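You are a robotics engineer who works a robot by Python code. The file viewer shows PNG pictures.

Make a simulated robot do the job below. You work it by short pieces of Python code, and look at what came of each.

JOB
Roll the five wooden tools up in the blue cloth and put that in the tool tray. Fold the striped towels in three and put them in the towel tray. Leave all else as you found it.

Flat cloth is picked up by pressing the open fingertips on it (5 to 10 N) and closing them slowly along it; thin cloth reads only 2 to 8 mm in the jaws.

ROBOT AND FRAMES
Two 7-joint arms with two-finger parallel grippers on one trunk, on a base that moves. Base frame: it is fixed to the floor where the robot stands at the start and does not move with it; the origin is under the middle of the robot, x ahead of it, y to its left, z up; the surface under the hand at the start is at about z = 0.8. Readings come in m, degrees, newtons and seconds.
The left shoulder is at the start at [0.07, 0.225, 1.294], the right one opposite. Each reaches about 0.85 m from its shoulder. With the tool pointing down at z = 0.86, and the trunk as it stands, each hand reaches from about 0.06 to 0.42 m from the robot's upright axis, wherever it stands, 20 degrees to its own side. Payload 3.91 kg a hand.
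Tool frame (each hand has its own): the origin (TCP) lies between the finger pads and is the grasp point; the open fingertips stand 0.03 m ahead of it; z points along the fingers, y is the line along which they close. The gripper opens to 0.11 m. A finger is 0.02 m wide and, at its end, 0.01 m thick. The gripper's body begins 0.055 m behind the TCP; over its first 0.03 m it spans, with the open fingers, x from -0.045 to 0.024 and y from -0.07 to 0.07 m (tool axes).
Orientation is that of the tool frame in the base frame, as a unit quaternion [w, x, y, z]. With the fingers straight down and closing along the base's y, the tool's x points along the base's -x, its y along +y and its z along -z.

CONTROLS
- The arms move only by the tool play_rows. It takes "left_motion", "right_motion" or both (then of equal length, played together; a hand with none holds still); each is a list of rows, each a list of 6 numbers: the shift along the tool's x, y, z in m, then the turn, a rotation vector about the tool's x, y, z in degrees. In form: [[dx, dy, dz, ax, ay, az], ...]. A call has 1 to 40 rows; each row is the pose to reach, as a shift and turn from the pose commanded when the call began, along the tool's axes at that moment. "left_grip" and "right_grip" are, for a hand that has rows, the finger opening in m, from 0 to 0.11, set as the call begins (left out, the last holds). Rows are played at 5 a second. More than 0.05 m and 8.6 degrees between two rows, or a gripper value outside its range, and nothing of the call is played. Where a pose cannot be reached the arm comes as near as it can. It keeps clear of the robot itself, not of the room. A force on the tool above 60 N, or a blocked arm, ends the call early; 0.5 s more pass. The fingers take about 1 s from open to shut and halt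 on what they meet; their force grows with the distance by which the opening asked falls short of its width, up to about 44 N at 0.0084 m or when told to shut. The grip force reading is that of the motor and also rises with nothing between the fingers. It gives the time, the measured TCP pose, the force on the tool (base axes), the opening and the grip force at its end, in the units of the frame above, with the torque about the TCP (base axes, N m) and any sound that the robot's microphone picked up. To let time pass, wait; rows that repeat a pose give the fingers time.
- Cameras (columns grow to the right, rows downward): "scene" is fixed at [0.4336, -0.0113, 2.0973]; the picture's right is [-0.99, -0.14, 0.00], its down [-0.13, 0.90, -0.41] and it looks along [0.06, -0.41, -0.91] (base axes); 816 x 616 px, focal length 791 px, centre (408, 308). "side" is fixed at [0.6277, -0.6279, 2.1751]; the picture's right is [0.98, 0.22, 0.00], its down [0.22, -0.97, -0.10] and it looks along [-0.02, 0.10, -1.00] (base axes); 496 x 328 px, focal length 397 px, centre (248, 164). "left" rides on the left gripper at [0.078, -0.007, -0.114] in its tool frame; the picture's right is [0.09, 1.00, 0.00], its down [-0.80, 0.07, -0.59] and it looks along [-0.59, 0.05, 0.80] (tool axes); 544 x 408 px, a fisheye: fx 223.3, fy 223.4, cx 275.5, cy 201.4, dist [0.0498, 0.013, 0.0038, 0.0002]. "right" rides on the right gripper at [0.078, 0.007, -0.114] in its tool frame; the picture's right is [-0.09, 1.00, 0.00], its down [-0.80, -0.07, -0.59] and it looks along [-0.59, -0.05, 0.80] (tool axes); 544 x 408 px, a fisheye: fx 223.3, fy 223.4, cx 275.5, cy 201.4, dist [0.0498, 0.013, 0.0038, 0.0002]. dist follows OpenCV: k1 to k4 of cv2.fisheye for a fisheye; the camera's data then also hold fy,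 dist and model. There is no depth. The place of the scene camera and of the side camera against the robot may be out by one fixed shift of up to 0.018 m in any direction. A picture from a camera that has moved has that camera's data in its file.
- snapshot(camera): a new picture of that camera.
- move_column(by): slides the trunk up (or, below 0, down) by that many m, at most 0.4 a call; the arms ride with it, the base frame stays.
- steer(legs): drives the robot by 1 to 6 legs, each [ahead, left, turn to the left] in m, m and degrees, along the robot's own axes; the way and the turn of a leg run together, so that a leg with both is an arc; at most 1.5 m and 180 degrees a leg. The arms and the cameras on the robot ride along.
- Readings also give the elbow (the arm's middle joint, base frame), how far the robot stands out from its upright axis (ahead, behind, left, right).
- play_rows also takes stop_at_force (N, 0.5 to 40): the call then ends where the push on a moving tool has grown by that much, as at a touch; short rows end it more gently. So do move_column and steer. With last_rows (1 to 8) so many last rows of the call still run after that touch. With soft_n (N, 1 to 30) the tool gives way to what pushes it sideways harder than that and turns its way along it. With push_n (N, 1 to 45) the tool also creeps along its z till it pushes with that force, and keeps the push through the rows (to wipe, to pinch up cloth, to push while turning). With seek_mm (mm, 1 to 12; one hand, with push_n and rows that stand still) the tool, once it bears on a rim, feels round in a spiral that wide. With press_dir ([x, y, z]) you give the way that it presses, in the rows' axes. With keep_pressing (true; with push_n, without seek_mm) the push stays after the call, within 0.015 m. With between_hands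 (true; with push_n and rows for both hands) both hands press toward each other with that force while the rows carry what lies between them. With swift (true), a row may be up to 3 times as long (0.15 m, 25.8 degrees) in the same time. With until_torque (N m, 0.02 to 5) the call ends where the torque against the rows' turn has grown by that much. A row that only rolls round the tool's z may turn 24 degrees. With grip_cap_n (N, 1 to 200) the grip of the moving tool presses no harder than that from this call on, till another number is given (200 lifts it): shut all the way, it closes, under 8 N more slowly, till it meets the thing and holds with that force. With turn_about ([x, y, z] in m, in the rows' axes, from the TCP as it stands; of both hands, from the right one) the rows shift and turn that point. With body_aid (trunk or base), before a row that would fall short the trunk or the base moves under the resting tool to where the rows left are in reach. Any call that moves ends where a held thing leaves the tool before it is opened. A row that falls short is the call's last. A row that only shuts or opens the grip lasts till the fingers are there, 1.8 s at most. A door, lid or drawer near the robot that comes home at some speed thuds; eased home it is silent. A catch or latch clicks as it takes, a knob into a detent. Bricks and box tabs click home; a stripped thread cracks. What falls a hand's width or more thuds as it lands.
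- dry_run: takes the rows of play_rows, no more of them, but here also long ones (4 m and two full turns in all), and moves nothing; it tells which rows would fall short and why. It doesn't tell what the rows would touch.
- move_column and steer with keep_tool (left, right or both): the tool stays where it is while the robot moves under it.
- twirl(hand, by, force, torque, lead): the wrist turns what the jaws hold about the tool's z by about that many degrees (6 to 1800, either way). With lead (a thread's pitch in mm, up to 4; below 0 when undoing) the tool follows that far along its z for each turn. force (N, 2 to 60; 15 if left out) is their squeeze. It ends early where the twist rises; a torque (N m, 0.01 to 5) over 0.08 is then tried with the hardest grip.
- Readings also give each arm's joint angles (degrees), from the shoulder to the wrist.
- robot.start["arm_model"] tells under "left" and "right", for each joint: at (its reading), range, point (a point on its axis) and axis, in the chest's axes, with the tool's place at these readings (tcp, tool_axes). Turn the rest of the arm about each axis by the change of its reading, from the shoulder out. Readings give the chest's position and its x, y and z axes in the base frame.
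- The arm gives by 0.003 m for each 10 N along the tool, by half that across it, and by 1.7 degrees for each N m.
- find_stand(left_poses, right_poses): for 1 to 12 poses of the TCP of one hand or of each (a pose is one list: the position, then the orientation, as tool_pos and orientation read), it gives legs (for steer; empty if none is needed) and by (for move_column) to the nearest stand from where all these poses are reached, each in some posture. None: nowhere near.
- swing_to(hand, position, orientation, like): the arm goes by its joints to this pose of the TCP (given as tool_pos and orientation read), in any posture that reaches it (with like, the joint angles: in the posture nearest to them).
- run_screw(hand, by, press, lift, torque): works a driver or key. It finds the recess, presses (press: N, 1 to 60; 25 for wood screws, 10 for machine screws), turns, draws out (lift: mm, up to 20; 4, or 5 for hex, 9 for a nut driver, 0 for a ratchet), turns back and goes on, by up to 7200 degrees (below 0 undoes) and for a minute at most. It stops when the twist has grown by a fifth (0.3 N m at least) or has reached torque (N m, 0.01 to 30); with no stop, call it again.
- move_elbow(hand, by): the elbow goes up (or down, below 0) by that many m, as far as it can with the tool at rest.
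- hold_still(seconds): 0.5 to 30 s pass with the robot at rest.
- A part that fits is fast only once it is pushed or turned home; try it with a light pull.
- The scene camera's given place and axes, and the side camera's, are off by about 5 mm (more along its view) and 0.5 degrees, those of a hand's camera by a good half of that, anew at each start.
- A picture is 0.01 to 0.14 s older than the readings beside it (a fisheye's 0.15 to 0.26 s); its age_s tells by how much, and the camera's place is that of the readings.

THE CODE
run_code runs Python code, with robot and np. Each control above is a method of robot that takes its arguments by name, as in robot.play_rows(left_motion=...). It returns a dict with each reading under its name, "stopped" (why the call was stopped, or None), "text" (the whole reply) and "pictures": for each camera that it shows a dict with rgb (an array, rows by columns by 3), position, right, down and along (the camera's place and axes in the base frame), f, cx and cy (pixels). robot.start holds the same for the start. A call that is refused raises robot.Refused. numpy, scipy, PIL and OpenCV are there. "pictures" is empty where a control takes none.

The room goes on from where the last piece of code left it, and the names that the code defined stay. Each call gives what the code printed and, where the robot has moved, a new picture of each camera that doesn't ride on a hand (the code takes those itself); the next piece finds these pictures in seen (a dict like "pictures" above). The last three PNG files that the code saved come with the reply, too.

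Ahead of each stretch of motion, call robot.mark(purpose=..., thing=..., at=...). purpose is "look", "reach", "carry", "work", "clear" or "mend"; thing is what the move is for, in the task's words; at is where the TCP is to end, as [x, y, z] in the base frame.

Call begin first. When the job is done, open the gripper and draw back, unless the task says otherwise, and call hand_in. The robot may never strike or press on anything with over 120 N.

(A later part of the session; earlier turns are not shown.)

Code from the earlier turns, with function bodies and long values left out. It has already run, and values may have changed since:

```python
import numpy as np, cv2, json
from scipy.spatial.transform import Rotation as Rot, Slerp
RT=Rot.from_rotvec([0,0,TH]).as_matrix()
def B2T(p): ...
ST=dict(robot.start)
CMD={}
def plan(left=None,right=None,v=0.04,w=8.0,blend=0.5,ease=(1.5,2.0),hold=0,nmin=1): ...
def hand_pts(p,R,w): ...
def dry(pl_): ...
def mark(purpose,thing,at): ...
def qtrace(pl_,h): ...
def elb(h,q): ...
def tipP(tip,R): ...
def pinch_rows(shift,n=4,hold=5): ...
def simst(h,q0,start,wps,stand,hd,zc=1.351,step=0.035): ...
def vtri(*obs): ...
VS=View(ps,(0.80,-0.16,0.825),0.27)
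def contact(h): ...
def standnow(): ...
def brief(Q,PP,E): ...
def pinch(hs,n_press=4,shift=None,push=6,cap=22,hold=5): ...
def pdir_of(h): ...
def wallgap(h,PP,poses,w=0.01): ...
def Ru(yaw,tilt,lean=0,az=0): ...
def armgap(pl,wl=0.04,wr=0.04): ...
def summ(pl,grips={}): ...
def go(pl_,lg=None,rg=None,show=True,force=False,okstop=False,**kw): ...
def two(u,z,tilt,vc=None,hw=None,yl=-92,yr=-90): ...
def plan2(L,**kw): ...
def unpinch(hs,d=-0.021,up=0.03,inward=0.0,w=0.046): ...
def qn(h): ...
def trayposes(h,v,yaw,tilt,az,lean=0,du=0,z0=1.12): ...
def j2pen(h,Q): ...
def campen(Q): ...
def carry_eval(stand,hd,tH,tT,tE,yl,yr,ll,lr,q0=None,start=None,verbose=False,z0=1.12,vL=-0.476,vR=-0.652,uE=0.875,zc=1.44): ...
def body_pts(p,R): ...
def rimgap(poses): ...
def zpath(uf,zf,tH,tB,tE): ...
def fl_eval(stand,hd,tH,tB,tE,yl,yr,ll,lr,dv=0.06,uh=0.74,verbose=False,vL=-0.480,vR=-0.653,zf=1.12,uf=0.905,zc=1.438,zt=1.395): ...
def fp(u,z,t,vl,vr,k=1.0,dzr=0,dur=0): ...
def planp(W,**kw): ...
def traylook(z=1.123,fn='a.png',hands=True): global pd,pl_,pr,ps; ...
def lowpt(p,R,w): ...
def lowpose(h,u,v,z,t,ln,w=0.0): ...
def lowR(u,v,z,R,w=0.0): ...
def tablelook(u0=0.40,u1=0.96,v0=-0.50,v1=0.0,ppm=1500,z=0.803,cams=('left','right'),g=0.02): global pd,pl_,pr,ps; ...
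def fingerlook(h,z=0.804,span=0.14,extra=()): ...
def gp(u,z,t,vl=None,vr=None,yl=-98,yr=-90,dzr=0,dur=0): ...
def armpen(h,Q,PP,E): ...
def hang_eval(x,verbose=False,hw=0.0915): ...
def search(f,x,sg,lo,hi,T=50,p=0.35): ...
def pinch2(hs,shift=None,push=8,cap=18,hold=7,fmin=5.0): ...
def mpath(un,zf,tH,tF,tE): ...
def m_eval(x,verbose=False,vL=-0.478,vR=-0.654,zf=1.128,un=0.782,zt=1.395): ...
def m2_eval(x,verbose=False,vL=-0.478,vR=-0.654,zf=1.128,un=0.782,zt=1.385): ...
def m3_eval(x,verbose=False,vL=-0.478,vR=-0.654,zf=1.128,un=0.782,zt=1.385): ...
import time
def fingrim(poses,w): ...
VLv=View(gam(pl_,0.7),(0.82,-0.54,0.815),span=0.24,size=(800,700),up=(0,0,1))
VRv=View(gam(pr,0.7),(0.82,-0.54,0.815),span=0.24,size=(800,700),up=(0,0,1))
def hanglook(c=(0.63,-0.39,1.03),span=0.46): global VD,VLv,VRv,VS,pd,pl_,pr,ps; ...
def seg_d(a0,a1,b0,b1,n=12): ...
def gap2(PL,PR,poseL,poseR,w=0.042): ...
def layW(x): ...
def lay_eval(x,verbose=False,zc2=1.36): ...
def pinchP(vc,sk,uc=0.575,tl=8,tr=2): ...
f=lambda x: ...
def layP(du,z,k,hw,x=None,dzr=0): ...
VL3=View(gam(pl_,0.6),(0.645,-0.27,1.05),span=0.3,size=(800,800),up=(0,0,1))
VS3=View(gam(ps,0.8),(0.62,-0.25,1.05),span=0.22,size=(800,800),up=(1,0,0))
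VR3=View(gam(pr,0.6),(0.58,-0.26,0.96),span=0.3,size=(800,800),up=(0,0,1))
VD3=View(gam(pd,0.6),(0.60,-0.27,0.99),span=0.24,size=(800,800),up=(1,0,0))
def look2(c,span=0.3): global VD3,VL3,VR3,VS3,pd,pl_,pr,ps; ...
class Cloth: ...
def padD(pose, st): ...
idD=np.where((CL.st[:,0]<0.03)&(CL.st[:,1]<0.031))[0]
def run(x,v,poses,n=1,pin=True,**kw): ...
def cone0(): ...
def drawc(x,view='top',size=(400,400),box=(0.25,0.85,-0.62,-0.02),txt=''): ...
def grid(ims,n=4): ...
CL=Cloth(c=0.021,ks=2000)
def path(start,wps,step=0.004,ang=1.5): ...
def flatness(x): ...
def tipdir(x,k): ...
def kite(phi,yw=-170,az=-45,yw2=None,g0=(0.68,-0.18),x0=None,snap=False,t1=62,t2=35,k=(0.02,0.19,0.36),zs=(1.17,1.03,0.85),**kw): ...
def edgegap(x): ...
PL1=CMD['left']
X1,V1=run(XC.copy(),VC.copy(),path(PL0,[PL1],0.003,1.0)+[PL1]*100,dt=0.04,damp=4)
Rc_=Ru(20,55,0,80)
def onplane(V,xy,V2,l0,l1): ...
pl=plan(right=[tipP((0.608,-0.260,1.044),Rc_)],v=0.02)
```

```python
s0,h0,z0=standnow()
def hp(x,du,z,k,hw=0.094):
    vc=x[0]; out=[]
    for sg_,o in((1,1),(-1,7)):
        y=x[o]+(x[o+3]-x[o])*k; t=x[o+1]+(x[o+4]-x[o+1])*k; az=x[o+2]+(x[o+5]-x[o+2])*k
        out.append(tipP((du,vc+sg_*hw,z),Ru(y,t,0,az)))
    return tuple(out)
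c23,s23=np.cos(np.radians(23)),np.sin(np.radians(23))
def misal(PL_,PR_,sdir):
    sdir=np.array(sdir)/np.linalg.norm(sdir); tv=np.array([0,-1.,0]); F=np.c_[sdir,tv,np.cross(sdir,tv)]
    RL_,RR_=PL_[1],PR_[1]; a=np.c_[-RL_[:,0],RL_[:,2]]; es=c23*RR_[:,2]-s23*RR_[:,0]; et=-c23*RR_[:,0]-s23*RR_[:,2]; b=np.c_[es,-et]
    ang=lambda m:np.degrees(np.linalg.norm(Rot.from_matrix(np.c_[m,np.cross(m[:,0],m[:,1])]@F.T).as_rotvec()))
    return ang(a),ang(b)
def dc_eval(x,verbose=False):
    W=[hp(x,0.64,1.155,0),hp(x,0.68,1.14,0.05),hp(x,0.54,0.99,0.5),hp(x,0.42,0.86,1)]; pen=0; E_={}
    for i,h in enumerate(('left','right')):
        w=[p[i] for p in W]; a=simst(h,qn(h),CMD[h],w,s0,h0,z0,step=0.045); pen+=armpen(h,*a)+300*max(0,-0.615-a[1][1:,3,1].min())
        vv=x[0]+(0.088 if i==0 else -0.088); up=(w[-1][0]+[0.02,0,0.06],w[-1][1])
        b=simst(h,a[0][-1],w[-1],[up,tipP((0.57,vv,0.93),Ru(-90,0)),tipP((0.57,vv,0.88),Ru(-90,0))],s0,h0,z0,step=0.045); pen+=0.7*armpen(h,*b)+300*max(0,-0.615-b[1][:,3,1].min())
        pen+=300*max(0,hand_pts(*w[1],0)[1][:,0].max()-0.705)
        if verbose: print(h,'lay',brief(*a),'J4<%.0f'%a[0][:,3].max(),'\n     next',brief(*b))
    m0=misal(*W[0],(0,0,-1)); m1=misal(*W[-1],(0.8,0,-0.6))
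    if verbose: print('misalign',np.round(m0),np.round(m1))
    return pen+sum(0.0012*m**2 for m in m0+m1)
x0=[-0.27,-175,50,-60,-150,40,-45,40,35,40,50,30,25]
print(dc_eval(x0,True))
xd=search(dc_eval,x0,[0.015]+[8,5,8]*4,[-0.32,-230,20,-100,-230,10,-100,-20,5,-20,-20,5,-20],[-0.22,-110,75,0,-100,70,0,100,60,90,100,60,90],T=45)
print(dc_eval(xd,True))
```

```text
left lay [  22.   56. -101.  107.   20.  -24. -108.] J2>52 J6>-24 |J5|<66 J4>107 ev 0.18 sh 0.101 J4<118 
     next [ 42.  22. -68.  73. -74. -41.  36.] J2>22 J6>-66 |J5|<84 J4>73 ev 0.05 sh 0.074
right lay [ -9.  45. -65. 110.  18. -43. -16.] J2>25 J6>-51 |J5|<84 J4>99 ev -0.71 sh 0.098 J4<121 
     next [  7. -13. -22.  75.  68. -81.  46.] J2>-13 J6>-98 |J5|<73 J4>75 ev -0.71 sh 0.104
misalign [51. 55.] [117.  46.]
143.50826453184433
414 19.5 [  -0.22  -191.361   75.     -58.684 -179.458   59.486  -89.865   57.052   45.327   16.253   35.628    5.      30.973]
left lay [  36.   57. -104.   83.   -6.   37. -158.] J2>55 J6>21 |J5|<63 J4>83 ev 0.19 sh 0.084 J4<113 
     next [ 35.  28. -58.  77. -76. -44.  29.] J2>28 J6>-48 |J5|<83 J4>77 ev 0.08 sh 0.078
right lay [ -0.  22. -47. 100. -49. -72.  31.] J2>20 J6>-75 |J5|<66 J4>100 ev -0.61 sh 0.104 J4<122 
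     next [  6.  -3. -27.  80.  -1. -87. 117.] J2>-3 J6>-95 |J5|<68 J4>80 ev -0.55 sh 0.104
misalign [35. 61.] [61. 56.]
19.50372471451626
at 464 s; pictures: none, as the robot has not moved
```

```python
idC=np.where((CL.st[:,0]<0.02)&(CL.st[:,1]>0.205)&(CL.st[:,1]<0.235))[0]
def padC(pose,st):
    p,R=pose; es=c23*R[:,2]-s23*R[:,0]; et=-c23*R[:,0]-s23*R[:,2]
    return p+R[:,2]*0.03+np.outer(st[:,0]-0.02,es)+np.outer(0.222-st[:,1],et)
def run2(x,v,PLs,PRs,pin=True,**kw):
    for a_,b_ in zip(PLs,PRs): x,v=CL.step(x,v,[(idD,padD(a_,CL.st[idD])),(idC,padC(b_,CL.st[idC]))] if pin else [],**kw)
    return x,v
PL2=CMD['left']; PR2=CMD['right']
x,v=run(X1.copy(),V1.copy(),path(PL1,[PL2],0.003,1.0)+[PL2]*60,dt=0.04,damp=4)
c0=x[idC].copy(); c1=padC(PR2,CL.st[idC])
for k in np.r_[np.linspace(0,1,60),np.ones(60)]: x,v=CL.step(x,v,[(idD,padD(PL2,CL.st[idD])),(idC,c0+(c1-c0)*k)],dt=0.04,damp=4)
X2=x.copy()
XD=[-0.228,-190,70,-60,-180,55,-82,55,45,18,38,8,30]
e=hp(XD,0.62,1.16,0)
mid=(tipP((0.605,-0.150,1.205),Ru(-205,50,0,-78)),tipP((0.615,-0.295,1.09),Ru(36,50,0,50)))
pl=plan(left=[mid[0],e[0]],right=[mid[1],e[1]],v=0.018,w=5,ease=(3,4))
summ(pl,{'left':0.002,'right':0.002}); print([round(float(np.linalg.norm(a[0]+a[1][:,2]*0.03-b[0]-b[1][:,2]*0.03)),3) for a,b in zip(pl['left'],pl['right'])])
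fine=plan(left=[mid[0],e[0]],right=[mid[1],e[1]],v=0.0027,w=0.75,hold=80)
x,v=run2(X2.copy(),0*X2,fine['left'],fine['right'],dt=0.03,damp=3); X3=x.copy()
ims=[drawc(X2,'front',box=(0.3,0.8,-0.5,0.0)),drawc(x,'front',box=(0.3,0.8,-0.5,0.0)),drawc(x,'side',box=(0.3,0.8,-0.5,0.0)),drawc(x,box=(0.3,0.8,-0.5,0.0))]
sv=dict(CMD); CMD['left'],CMD['right']=e
fl=planp([hp(XD,0.685,1.145,0.05),hp(XD,0.65,1.105,0.15),hp(XD,0.53,0.98,0.55),hp(XD,0.42,0.86,1)],v=0.004,w=1,hold=10); CMD.update(sv)
n=len(fl['left'])
for part in np.array_split(np.arange(n),3):
    x,v=run2(x,v,[fl['left'][i] for i in part],[fl['right'][i] for i in part],dt=0.03,damp=3,it=5,mu=0.5); ims.append(drawc(x,box=(0.3,0.8,-0.5,0.0)))
x,v=run2(x,v,[None]*40,[None]*40,pin=False,dt=0.03,damp=3,it=5,mu=0.5); ims.append(drawc(x,box=(0.3,0.8,-0.5,0.0)))
grid(ims).save('a.png')
```

```text
check left 18 rows {'shelf': 0.075, 'wall': 0.516, 'back': 0.277, 'body_z': 0.336, 'tip_z': 0.349, 'err': 0.0} q_end [  55.   80.  -86.  117.   -4.   18. -128.]
 check right 18 rows {'shelf': 0.05, 'wall': 0.046, 'back': 0.288, 'body_z': 0.237, 'tip_z': 0.235, 'err': 0.0} q_end [ 11.  14. -21. 126. -67. -78.  24.]
     left minJ2 50 (J1 92) minJ6 18 |J5| 69 |J3| 86 J4 107-117 J7 -161..-128 elbv 0.169 
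     right minJ2 14 (J1 11) minJ6 -78 |J5| 68 |J3| 23 J4 91-126 J7 2..24 elbv -0.624 
     gap (np.float64(0.127), 0)
[0.19, 0.187, 0.183, 0.18, 0.179, 0.178, 0.177, 0.176, 0.176, 0.175, 0.175, 0.175, 0.176, 0.178, 0.181, 0.185, 0.187, 0.188]
at 464 s; pictures: a.png
```

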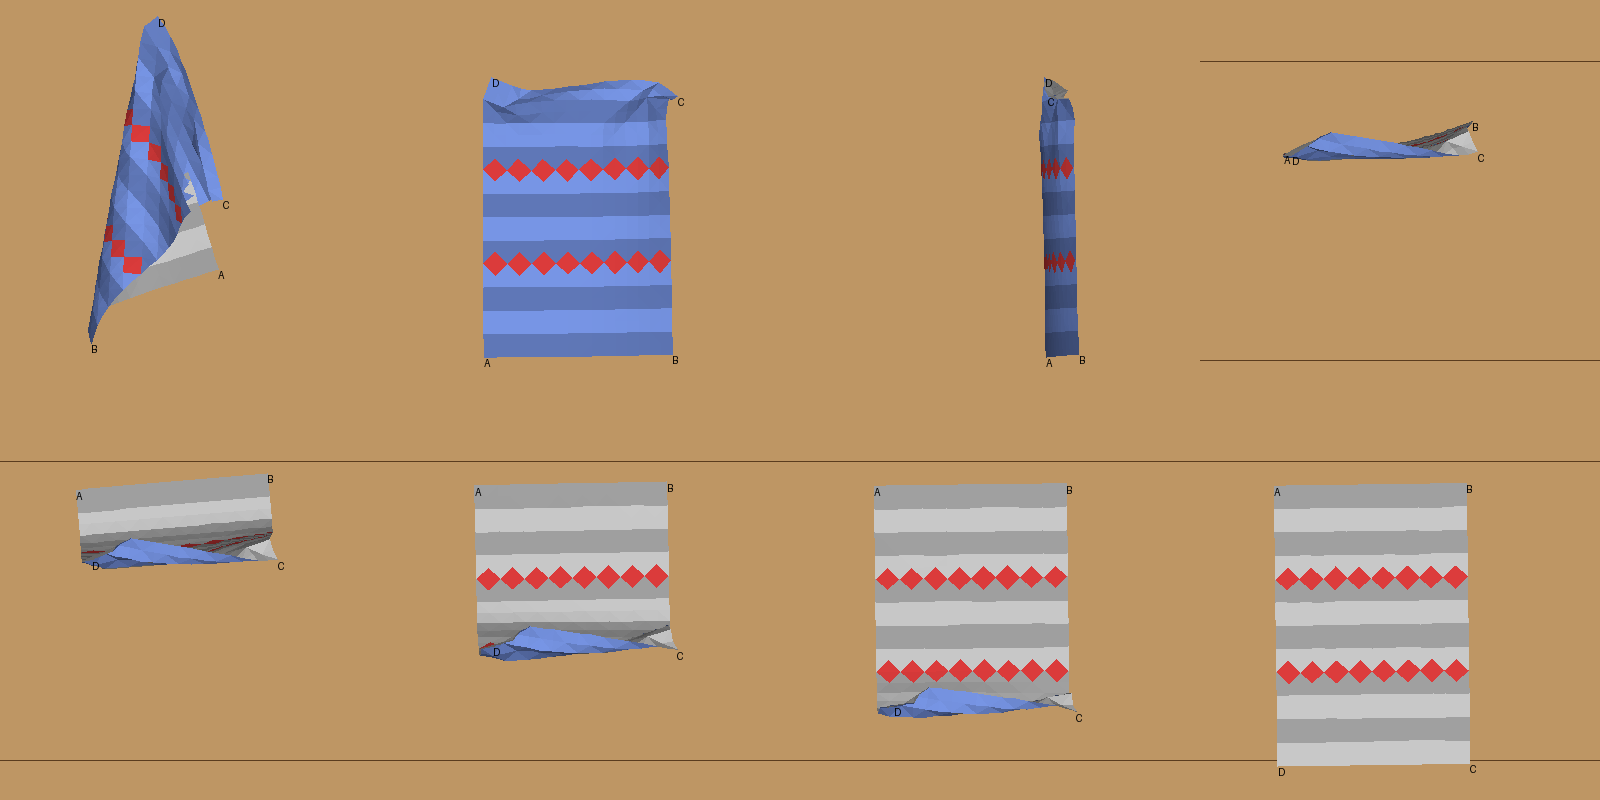

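```python
def elbv(pl,h='right'):
    c=B2T(ST['chest position']); Ax=RT.T@np.array(ST['chest axes']).T
    return np.array([(c+Ax@elb(h,q))[1] for q in qtrace(pl,h)])
print(elbv(pl).round(3))
for m_ in [(36,50,50),(30,48,45),(30,42,50),(40,42,45),(35,50,35)]:
  for vc in(-0.228,-0.21):
    XD[0]=vc; e=hp(XD,0.62,1.16,0); dv_=vc+0.228
    mid=(tipP((0.605,-0.135+dv_,1.205),Ru(-205,50,0,-78)),tipP((0.612,-0.280+dv_,1.09),Ru(m_[0],m_[1],0,m_[2])))
    pl=plan(left=[mid[0],e[0]],right=[mid[1],e[1]],v=0.018,w=5,ease=(3,4)); Q=qtrace(pl,'right')
    print(m_,vc,elbv(pl).min().round(3),elbv(pl)[-1].round(3),'J5',Q[:,4].min().round(),'J6',Q[:,5].min().round(),Q[-1].round())
```

```text
[-0.603 -0.605 -0.609 -0.613 -0.616 -0.619 -0.621 -0.623 -0.624 -0.624 -0.623 -0.62  -0.615 -0.607 -0.594 -0.58  -0.569 -0.565]
(36, 50, 50) -0.228 -0.618 -0.564 J5 -68.0 J6 -78.0 [ 10.  14. -20. 126. -66. -78.  22.]
(36, 50, 50) -0.21 -0.609 -0.567 J5 -68.0 J6 -79.0 [ 11.  15. -26. 126. -56. -79.  17.]
(30, 48, 45) -0.228 -0.61 -0.564 J5 -68.0 J6 -78.0 [ 10.  14. -20. 126. -66. -78.  23.]
(30, 48, 45) -0.21 -0.604 -0.567 J5 -68.0 J6 -79.0 [ 11.  15. -26. 126. -56. -79.  18.]
(30, 42, 50) -0.228 -0.61 -0.584 J5 -79.0 J6 -75.0 [ 17.  18. -25. 125. -79. -75.  41.]
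(30, 42, 50) -0.21 -0.604 -0.571 J5 -74.0 J6 -78.0 [ 17.  16. -27. 124. -74. -78.  37.]
(40, 42, 45) -0.228 -0.613 -0.573 J5 -75.0 J6 -76.0 [ 14.  16. -22. 125. -75. -76.  34.]
(40, 42, 45) -0.21 -0.606 -0.568 J5 -69.0 J6 -79.0 [ 14.  15. -26. 124. -67. -79.  29.]
(35, 50, 35) -0.228 -0.61 -0.56 J5 -68.0 J6 -79.0 [  5.  13. -21. 128. -46. -79.   2.]
(35, 50, 35) -0.21 -0.604 -0.571 J5 -68.0 J6 -80.0 [  7.  16. -28. 127. -35. -80.  -2.]
at 464 s; pictures: none, as the robot has not moved
```

```python
XD[0]=-0.22; e=hp(XD,0.635,1.16,0)
mid=(tipP((0.612,-0.127,1.205),Ru(-205,50,0,-78)),tipP((0.618,-0.272,1.09),Ru(30,47,0,46)))
pl=plan(left=[mid[0],e[0]],right=[mid[1],e[1]],v=0.016,w=5,ease=(3,4))
summ(pl,{'left':0.002,'right':0.002}); print(max(float(np.linalg.norm(a[0]+a[1][:,2]*0.03-b[0]-b[1][:,2]*0.03)) for a,b in zip(pl['left'],pl['right'])))
mark('work','grey striped towel: level its short edge between the hands',e[1][0])
r=go(pl)
time.sleep(1.0)
hanglook(c=(0.64,-0.22,0.99),span=0.46)
```

```text
check left 18 rows {'shelf': 0.062, 'wall': 0.516, 'back': 0.276, 'body_z': 0.336, 'tip_z': 0.349, 'err': 0.0} q_end [  55.   79.  -85.  114.   -5.   20. -128.]
 check right 18 rows {'shelf': 0.05, 'wall': 0.064, 'back': 0.288, 'body_z': 0.237, 'tip_z': 0.235, 'err': 0.0} q_end [ 14.  15. -23. 123. -65. -77.  24.]
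     left minJ2 50 (J1 92) minJ6 20 |J5| 69 |J3| 85 J4 107-114 J7 -161..-128 elbv 0.170 
     right minJ2 15 (J1 14) minJ6 -77 |J5| 68 |J3| 26 J4 92-123 J7 2..25 elbv -0.606 
     gap (np.float64(0.127), 0)
0.1898253023252712
l p [ 0.6198 -0.1004  1.171 ] z [ 0.47 -0.81 -0.34] y [-0.88 -0.44 -0.17] F [ 1.8  0.8 -2.2] w 0.0019 gf 22.4 q [  54   80  -84  114   -5   20 -128] elb [0.26 0.24 1.39]
r p [ 0.6147 -0.3203  1.1825] z [ 0.67  0.22 -0.71] y [-0.73  0.36 -0.58] F [ 0.1  2.5 -0.3] w 0.0019 gf 22.8 q [ 14  12 -22 123 -68 -78  25] elb [ 0.29 -0.56  1.15]
t 468.3 chest [ 0.135 -0.275  1.435]
   left joints allow a turn about the tool's z of : [40.0, -300.0]
   right joints allow a turn about the tool's z of : [290.0, -290.0]
   stops so far : 1
at 470 s; pictures: scene, side, a.png, b.png
```

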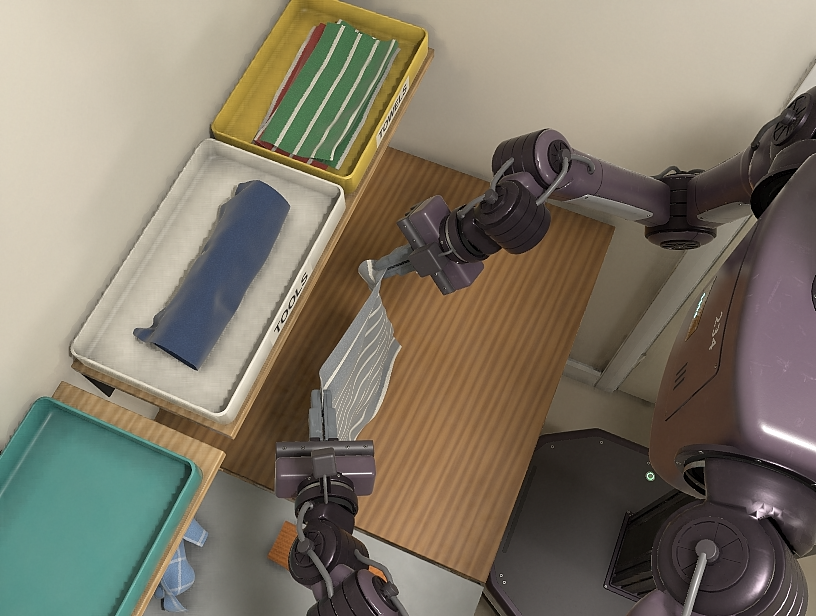

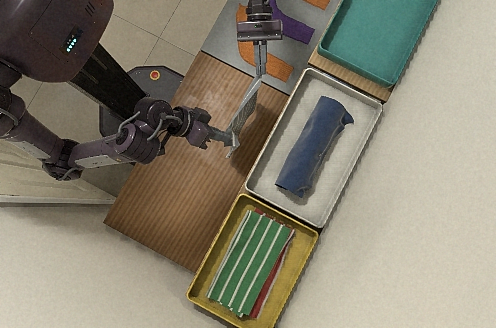

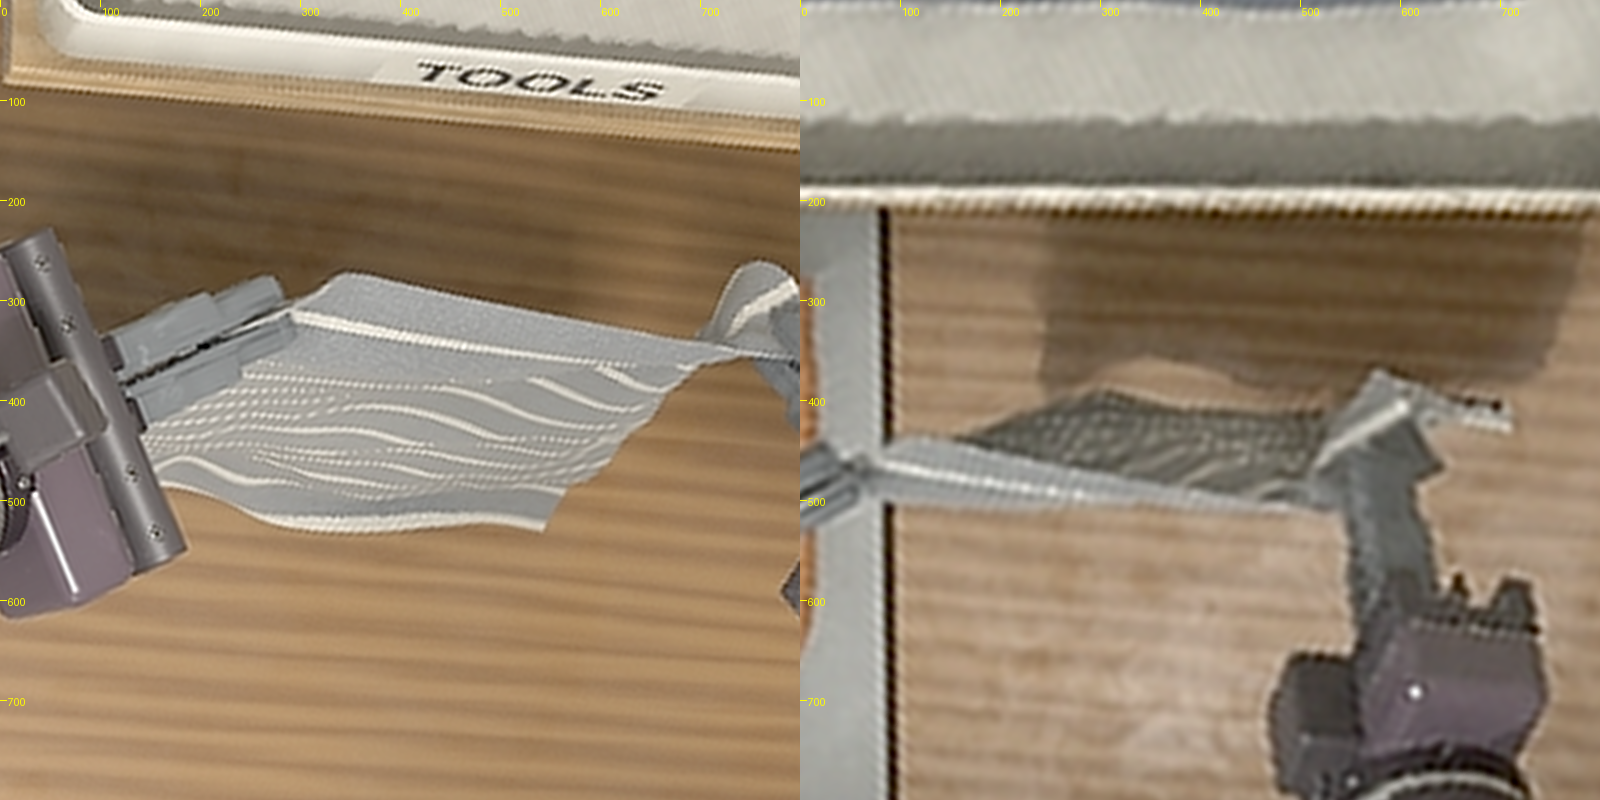

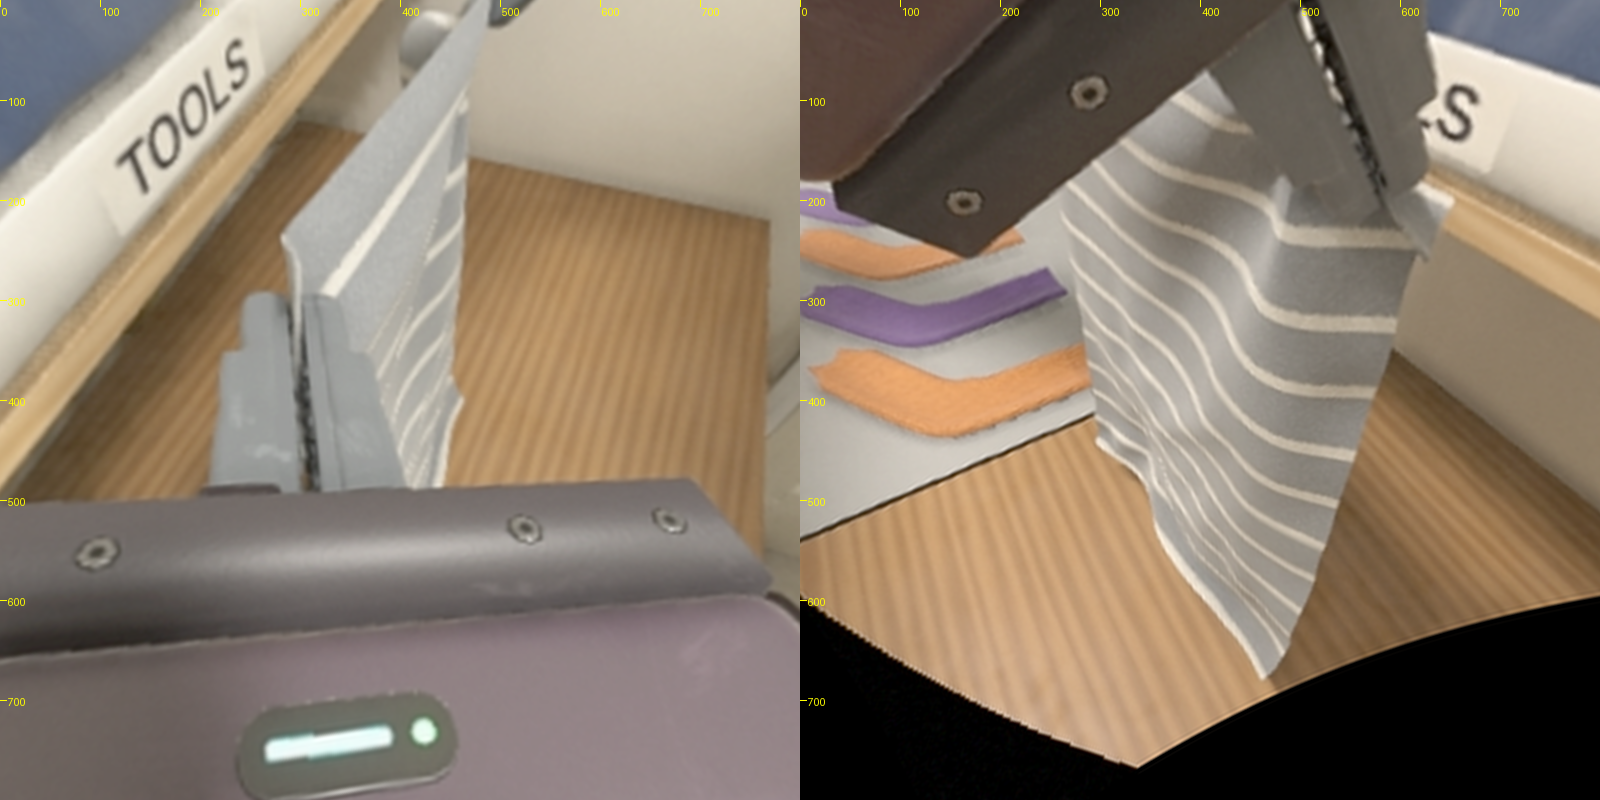

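```python
print('B',vtri((VRv,465,678),(VS,545,530)),vtri((VRv,465,678),(VD,708,425)),vtri((VS,545,530),(VD,708,425)),vtri((VLv,462,400),(VRv,465,678)))
print('B#1',vtri((VRv,490,645),(VS,565,490)))
c_,d_=VRv.ray(297,442); print('A ray',[(c_+d_*t).round(3) for t in(0.48,0.5,0.52,0.54)])
```

```text
B (array([ 0.6158, -0.3322,  0.8461]), np.float64(0.0039)) (array([ 0.6176, -0.3332,  0.8535]), np.float64(0.0009)) (array([ 0.6143, -0.3322,  0.8406]), np.float64(0.0018)) (array([ 0.6221, -0.3317,  0.8409]), np.float64(0.0011))
B#1 (array([ 0.6302, -0.331 ,  0.8792]), np.float64(0.005))
A ray [array([ 0.605, -0.112,  0.858]), array([ 0.608, -0.1  ,  0.843]), array([ 0.612, -0.087,  0.828]), array([ 0.615, -0.075,  0.812])]
at 470 s; pictures: none, as the robot has not moved
```

```python
def hq(u,z,k,dzr=-0.005):
    a_,b_=hp(XD,u,z,k); return a_,(b_[0]+[0,0,dzr],b_[1])
p1=planp([hq(0.684,1.136,0.05)],v=0.012,w=4,ease=(2,3))
sv=dict(CMD); CMD['left'],CMD['right']=p1['left'][-1],p1['right'][-1]
p2=planp([hq(0.672,1.123,0.08),hq(0.642,1.112,0.14),hq(0.607,1.088,0.22),hq(0.575,1.056,0.32)],v=0.012,w=4,ease=(2,1.5))
CMD['left'],CMD['right']=p2['left'][-1],p2['right'][-1]
p3=planp([hq(0.49,0.965,0.65),hq(0.41,0.868,1.0,0)],v=0.022,w=5)
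CMD.update(sv)
pl={h:p1[h]+p2[h] for h in p1}; pa={h:pl[h]+p3[h] for h in pl}
summ(pl,{'left':0.002,'right':0.002}); summ(pa,{'left':0.002,'right':0.002}); print(dry(pa))
```

```text
check left 20 rows {'shelf': 0.013, 'wall': 0.632, 'back': 0.25, 'body_z': 0.243, 'tip_z': 0.246, 'err': 0.0} q_end [  48.   75.  -91.  108.   -4.   24. -138.]
 check right 20 rows {'shelf': 0.028, 'wall': 0.054, 'back': 0.266, 'body_z': 0.284, 'tip_z': 0.243, 'err': 0.0} q_end [  9.  25. -34. 119. -55. -71.  28.]
     left minJ2 69 (J1 56) minJ6 20 |J5| 8 |J3| 91 J4 101-113 J7 -138..-128 elbv 0.226 
     right minJ2 16 (J1 16) minJ6 -76 |J5| 65 |J3| 34 J4 111-122 J7 22..28 elbv -0.616 
     gap (np.float64(0.166), 19)
 check left 33 rows {'shelf': 0.013, 'wall': 0.632, 'back': 0.25, 'body_z': 0.08, 'tip_z': 0.06, 'err': 0.0} q_end [  34.   63. -104.   93.   -1.   26. -155.]
 check right 33 rows {'shelf': 0.028, 'wall': 0.04, 'back': 0.266, 'body_z': 0.143, 'tip_z': 0.066, 'err': 0.0} q_end [  1.  27. -52. 104. -43. -70.  30.]
     left minJ2 63 (J1 34) minJ6 20 |J5| 8 |J3| 104 J4 93-113 J7 -155..-128 elbv 0.210 
     right minJ2 16 (J1 16) minJ6 -76 |J5| 65 |J3| 52 J4 104-122 J7 22..30 elbv -0.630 
     gap (np.float64(0.154), 32)
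every row is in reach
at 470 s; pictures: scene, side
```

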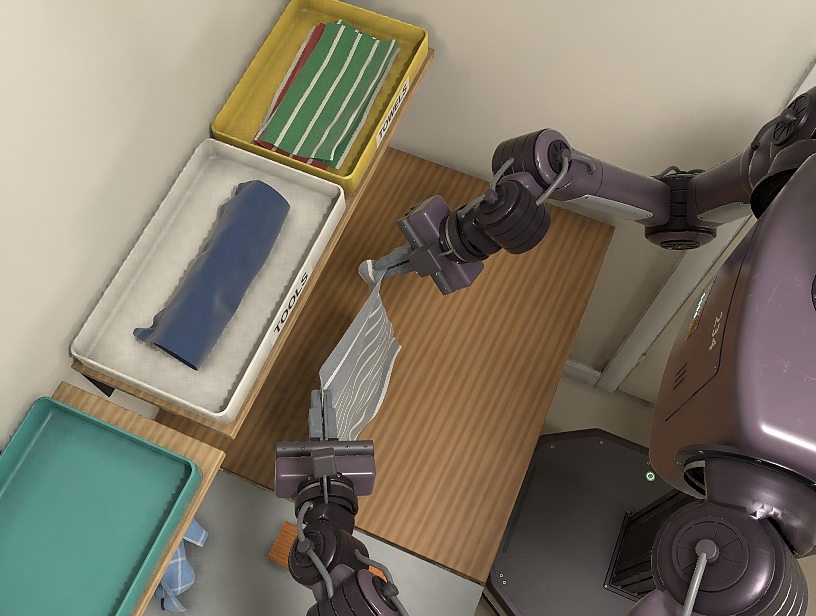

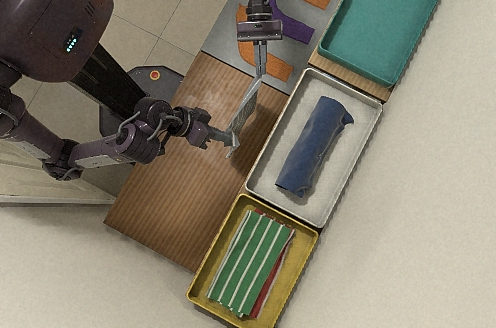

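```python
XD[10:13]=[45,2,18]
p1=planp([hq(0.679,1.136,0.05)],v=0.012,w=4,ease=(2,3))
sv=dict(CMD); CMD['left'],CMD['right']=p1['left'][-1],p1['right'][-1]
p2=planp([hq(0.668,1.123,0.08),hq(0.640,1.112,0.14),hq(0.606,1.088,0.22),hq(0.575,1.056,0.32)],v=0.012,w=4,ease=(2,1.5))
CMD.update(sv)
pl={h:p1[h]+p2[h] for h in p1}
summ(pl,{'left':0.002,'right':0.002})
mark('work','grey striped towel: lay it flat on the table',hq(0.41,0.868,1.0,0)[1][0])
r=go(pl)
tablelook(u0=0.50,u1=0.76,v0=-0.40,v1=-0.04,ppm=2100)
```

```text
check left 20 rows {'shelf': 0.018, 'wall': 0.632, 'back': 0.255, 'body_z': 0.243, 'tip_z': 0.246, 'err': 0.0} q_end [  48.   75.  -91.  108.   -4.   24. -138.]
 check right 20 rows {'shelf': 0.033, 'wall': 0.074, 'back': 0.271, 'body_z': 0.287, 'tip_z': 0.243, 'err': 0.0} q_end [  8.  20. -31. 118. -60. -76.  29.]
     left minJ2 70 (J1 56) minJ6 20 |J5| 8 |J3| 91 J4 102-113 J7 -138..-128 elbv 0.228 
     right minJ2 16 (J1 15) minJ6 -76 |J5| 65 |J3| 31 J4 112-122 J7 23..29 elbv -0.596 
     gap (np.float64(0.16), 19)
l p [ 0.5635 -0.1003  1.0692] z [ 0.36 -0.83 -0.42] y [-0.93 -0.35 -0.11] F [ 2.4 -1.2 -0.5] w 0.0019 gf 22.2 q [  46   76  -89  108   -3   24 -138] elb [0.27 0.23 1.37]
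r p [ 0.5588 -0.3187  1.0776] z [ 0.49  0.16 -0.86] y [-0.83  0.38 -0.41] F [0.5 2.7 1.6] w 0.0019 gf 21.8 q [  7  18 -30 118 -61 -78  29] elb [ 0.25 -0.59  1.15]
t 474.4 chest [ 0.135 -0.275  1.435]
   left joints allow a turn about the tool's z of : [30.0, -310.0]
   right joints allow a turn about the tool's z of : [280.0, -290.0]
   stops so far : 1
[ 0.575 -0.126  1.056] [ 0.575 -0.314  1.051]
at 475 s; pictures: scene, side, a.png, b.png
```

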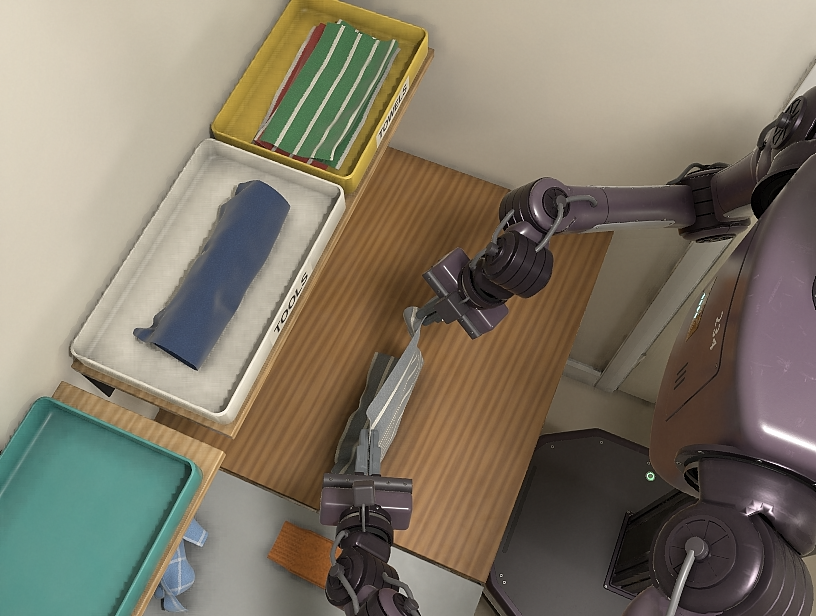

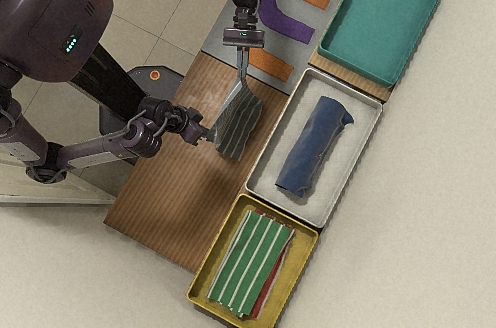

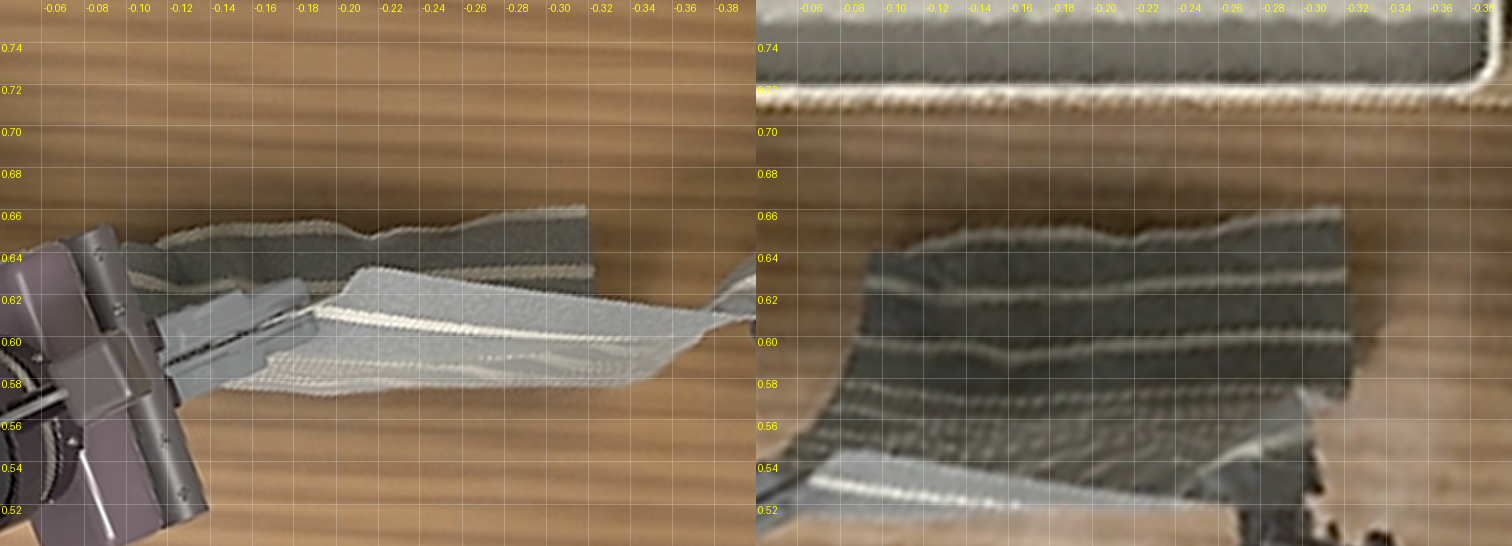

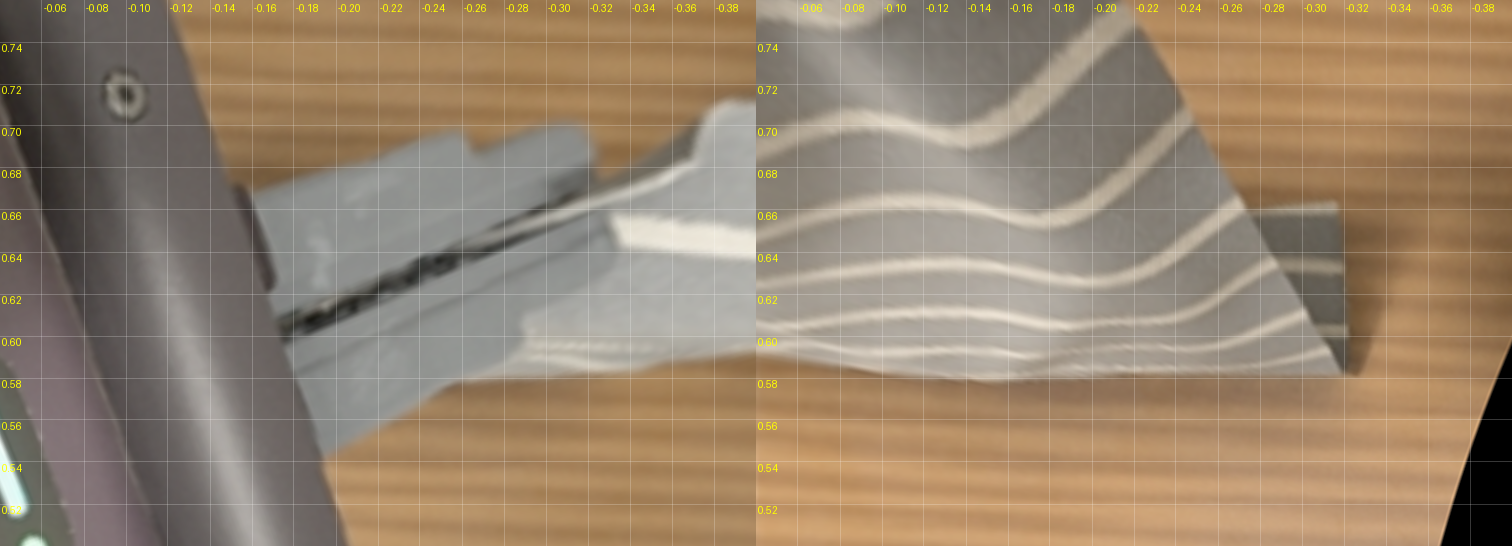

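```python
pl=planp([hq(0.485,0.966,0.68),hq(0.385,0.858,1.0,0)],v=0.024,w=5)
summ(pl,{'left':0.002,'right':0.002}); print(dry(pl))
r=go(pl)
tablelook(u0=0.30,u1=0.72,v0=-0.42,v1=-0.02,ppm=1900)
```

```text
check left 13 rows {'shelf': 0.116, 'wall': 0.641, 'back': 0.354, 'body_z': 0.07, 'tip_z': 0.05, 'err': 0.0} q_end [  30.   63. -103.   92.    1.   25. -157.]
 check right 13 rows {'shelf': 0.123, 'wall': 0.077, 'back': 0.361, 'body_z': 0.141, 'tip_z': 0.057, 'err': 0.0} q_end [ -3.  21. -47. 101. -50. -76.  36.]
     left minJ2 63 (J1 30) minJ6 24 |J5| 4 |J3| 103 J4 92-107 J7 -157..-139 elbv 0.210 
     right minJ2 17 (J1 0) minJ6 -81 |J5| 62 |J3| 47 J4 101-118 J7 29..36 elbv -0.593 
     gap (np.float64(0.145), 12)
every row is in reach
l p [ 0.3802 -0.1014  0.8754] z [ 0.12 -0.81 -0.57] y [-0.99 -0.15 -0.  ] F [1.7 1.4 0.5] w 0.0019 gf 21.8 q [  31   63 -106   93    3   25 -156] elb [0.27 0.21 1.3 ]
r p [ 0.3829 -0.3146  0.8896] z [ 0.03  0.01 -1.  ] y [-0.89  0.45 -0.02] F [ 0.2  0.8 -0.4] w 0.0019 gf 22.2 q [ -4  21 -47 101 -51 -77  37] elb [ 0.2  -0.6   1.15]
t 478.4 chest [ 0.134 -0.275  1.435]
   left joints allow a turn about the tool's z of : [20.0, -360.0]
   right joints allow a turn about the tool's z of : [260.0, -300.0]
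   stops so far : 1
[ 0.385 -0.126  0.858] [ 0.385 -0.314  0.858]
at 478 s; pictures: scene, side, a.png, b.png
```

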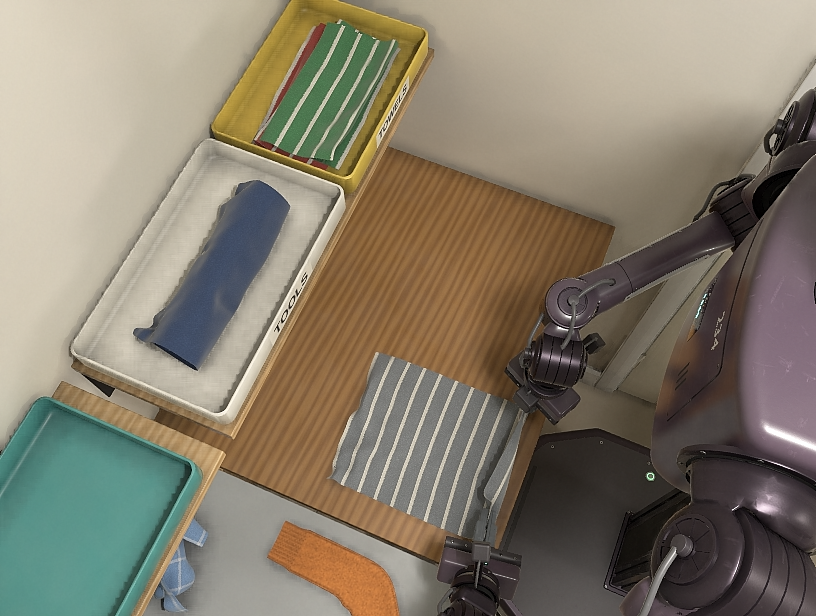

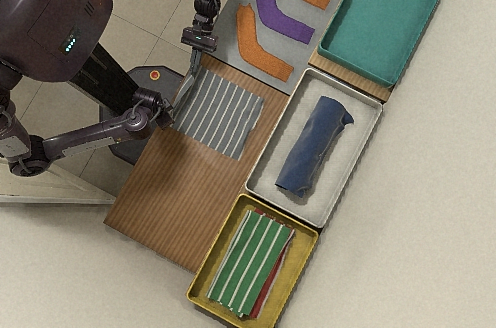

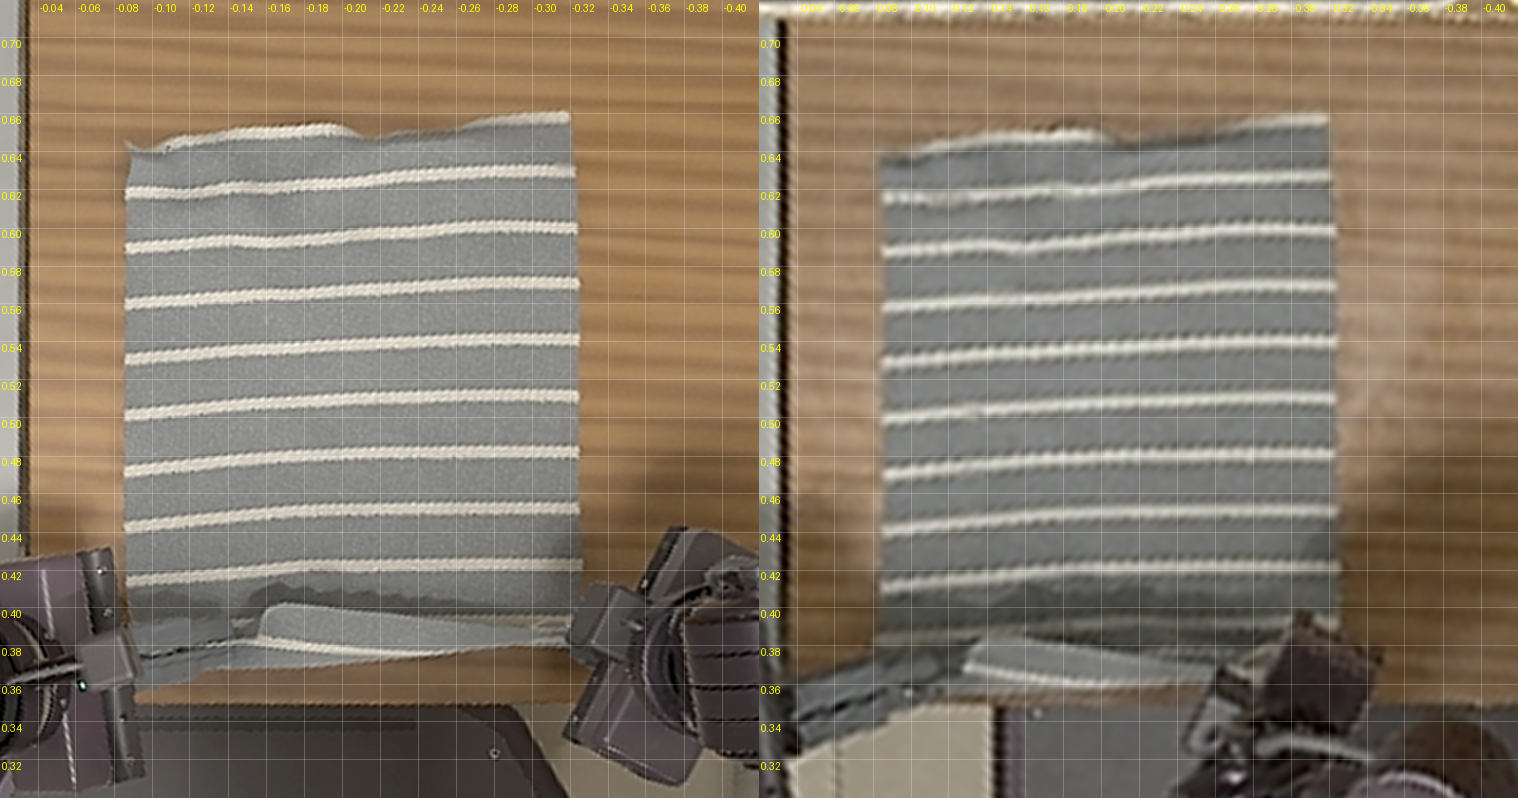

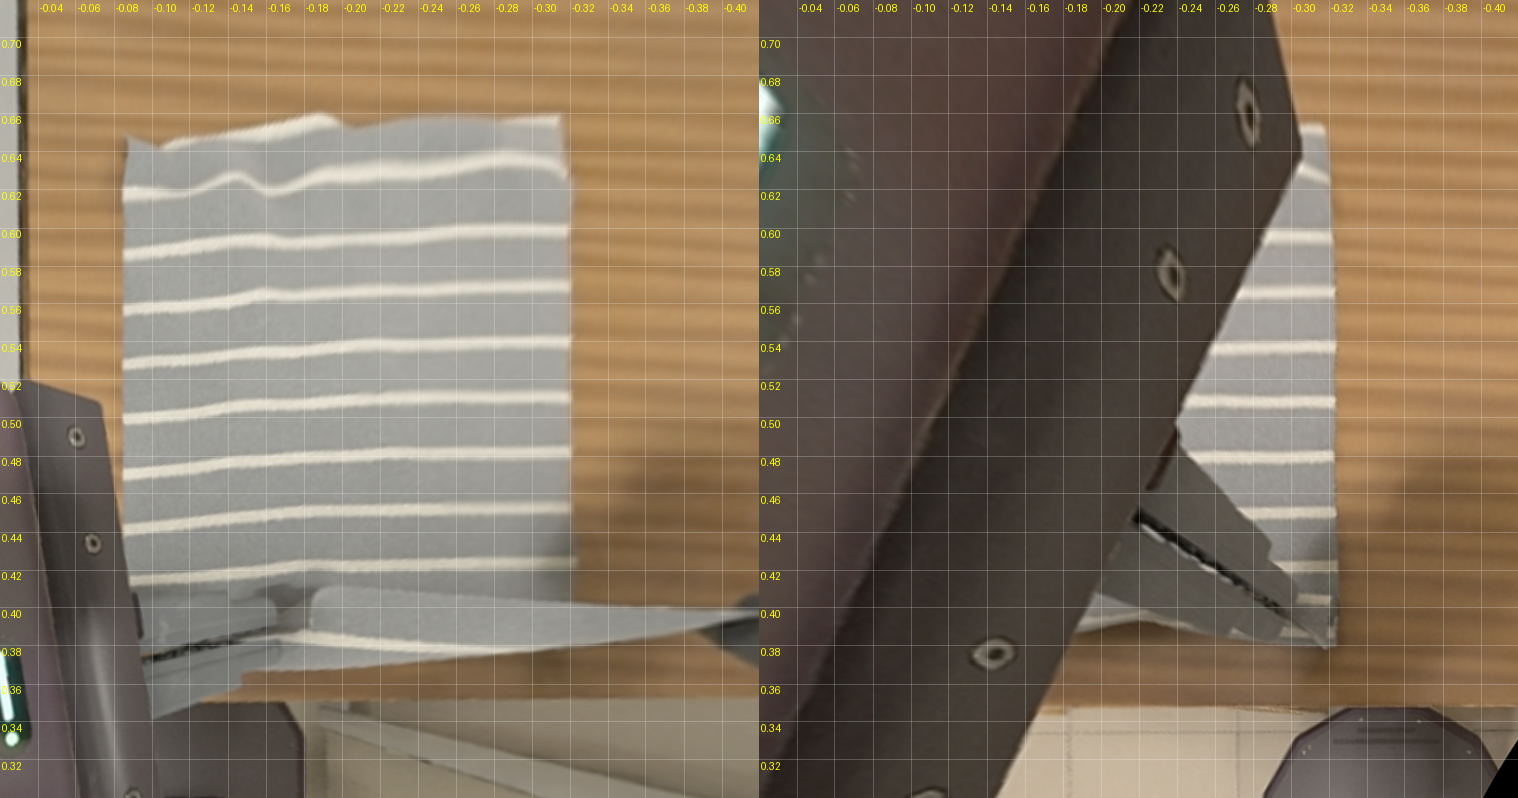

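```python
tablelook(0.34,0.72,-0.38,-0.02,ppm=2000)
traylook(z=1.132,fn='c.png',hands=False)
print(qn('left'),qn('right'),standnow())
print(ST['text'])
```

```text
[ 0.385 -0.126  0.858] [ 0.385 -0.314  0.858]
[  30.8   62.9 -105.5   92.6    3.    25.3 -156.1] [ -3.5  21.  -47.  101.2 -51.3 -76.8  37.4] (array([ 0.1298, -0.2733]), -0.09999999999999964, 1.4352)
time_s: 478.4
left_tool_pos: [0.341, -0.1963, 0.8754]
left_orientation: [-0.344, -0.59, 0.662, -0.308]
left_ft_force: [2.0, 0.9, 0.5]
left_moment: [-0.1, 0.48, -0.47]
left_gripper_width: 0.0019
left_finger_force: 21.8
left_joint angles: [30.8, 62.9, -105.5, 92.6, 3.0, 25.3, -156.1]
left_elbow: [0.319, 0.129, 1.301]
right_tool_pos: [0.2884, -0.403, 0.8896]
right_orientation: [0.014, -0.407, 0.913, -0.007]
right_ft_force: [0.4, 0.7, -0.4]
right_moment: [0.11, 0.11, -0.06]
right_gripper_width: 0.0019
right_finger_force: 22.2
right_joint angles: [-3.5, 21.0, -47.0, 101.2, -51.3, -76.8, 37.4]
right_elbow: [0.036, -0.626, 1.15]
left joints allow a turn about the tool's z of: [20.0, -360.0]
right joints allow a turn about the tool's z of: [260.0, -300.0]
trunk travel left (down, up): [-0.93, 0.01]
robot x, y, heading: [0.0546, -0.2976, -15.1]
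stands out: [0.31, 0.26, 0.56, 0.39]
chest position: [0.0577, -0.3005, 1.4352]
chest axes: [[0.9661, -0.2582, -0.0019], [0.2582, 0.9661, -0.001], [0.0021, 0.0005, 1.0]]
stops so far: 1
at 478 s; pictures: a.png, b.png, c.png
```

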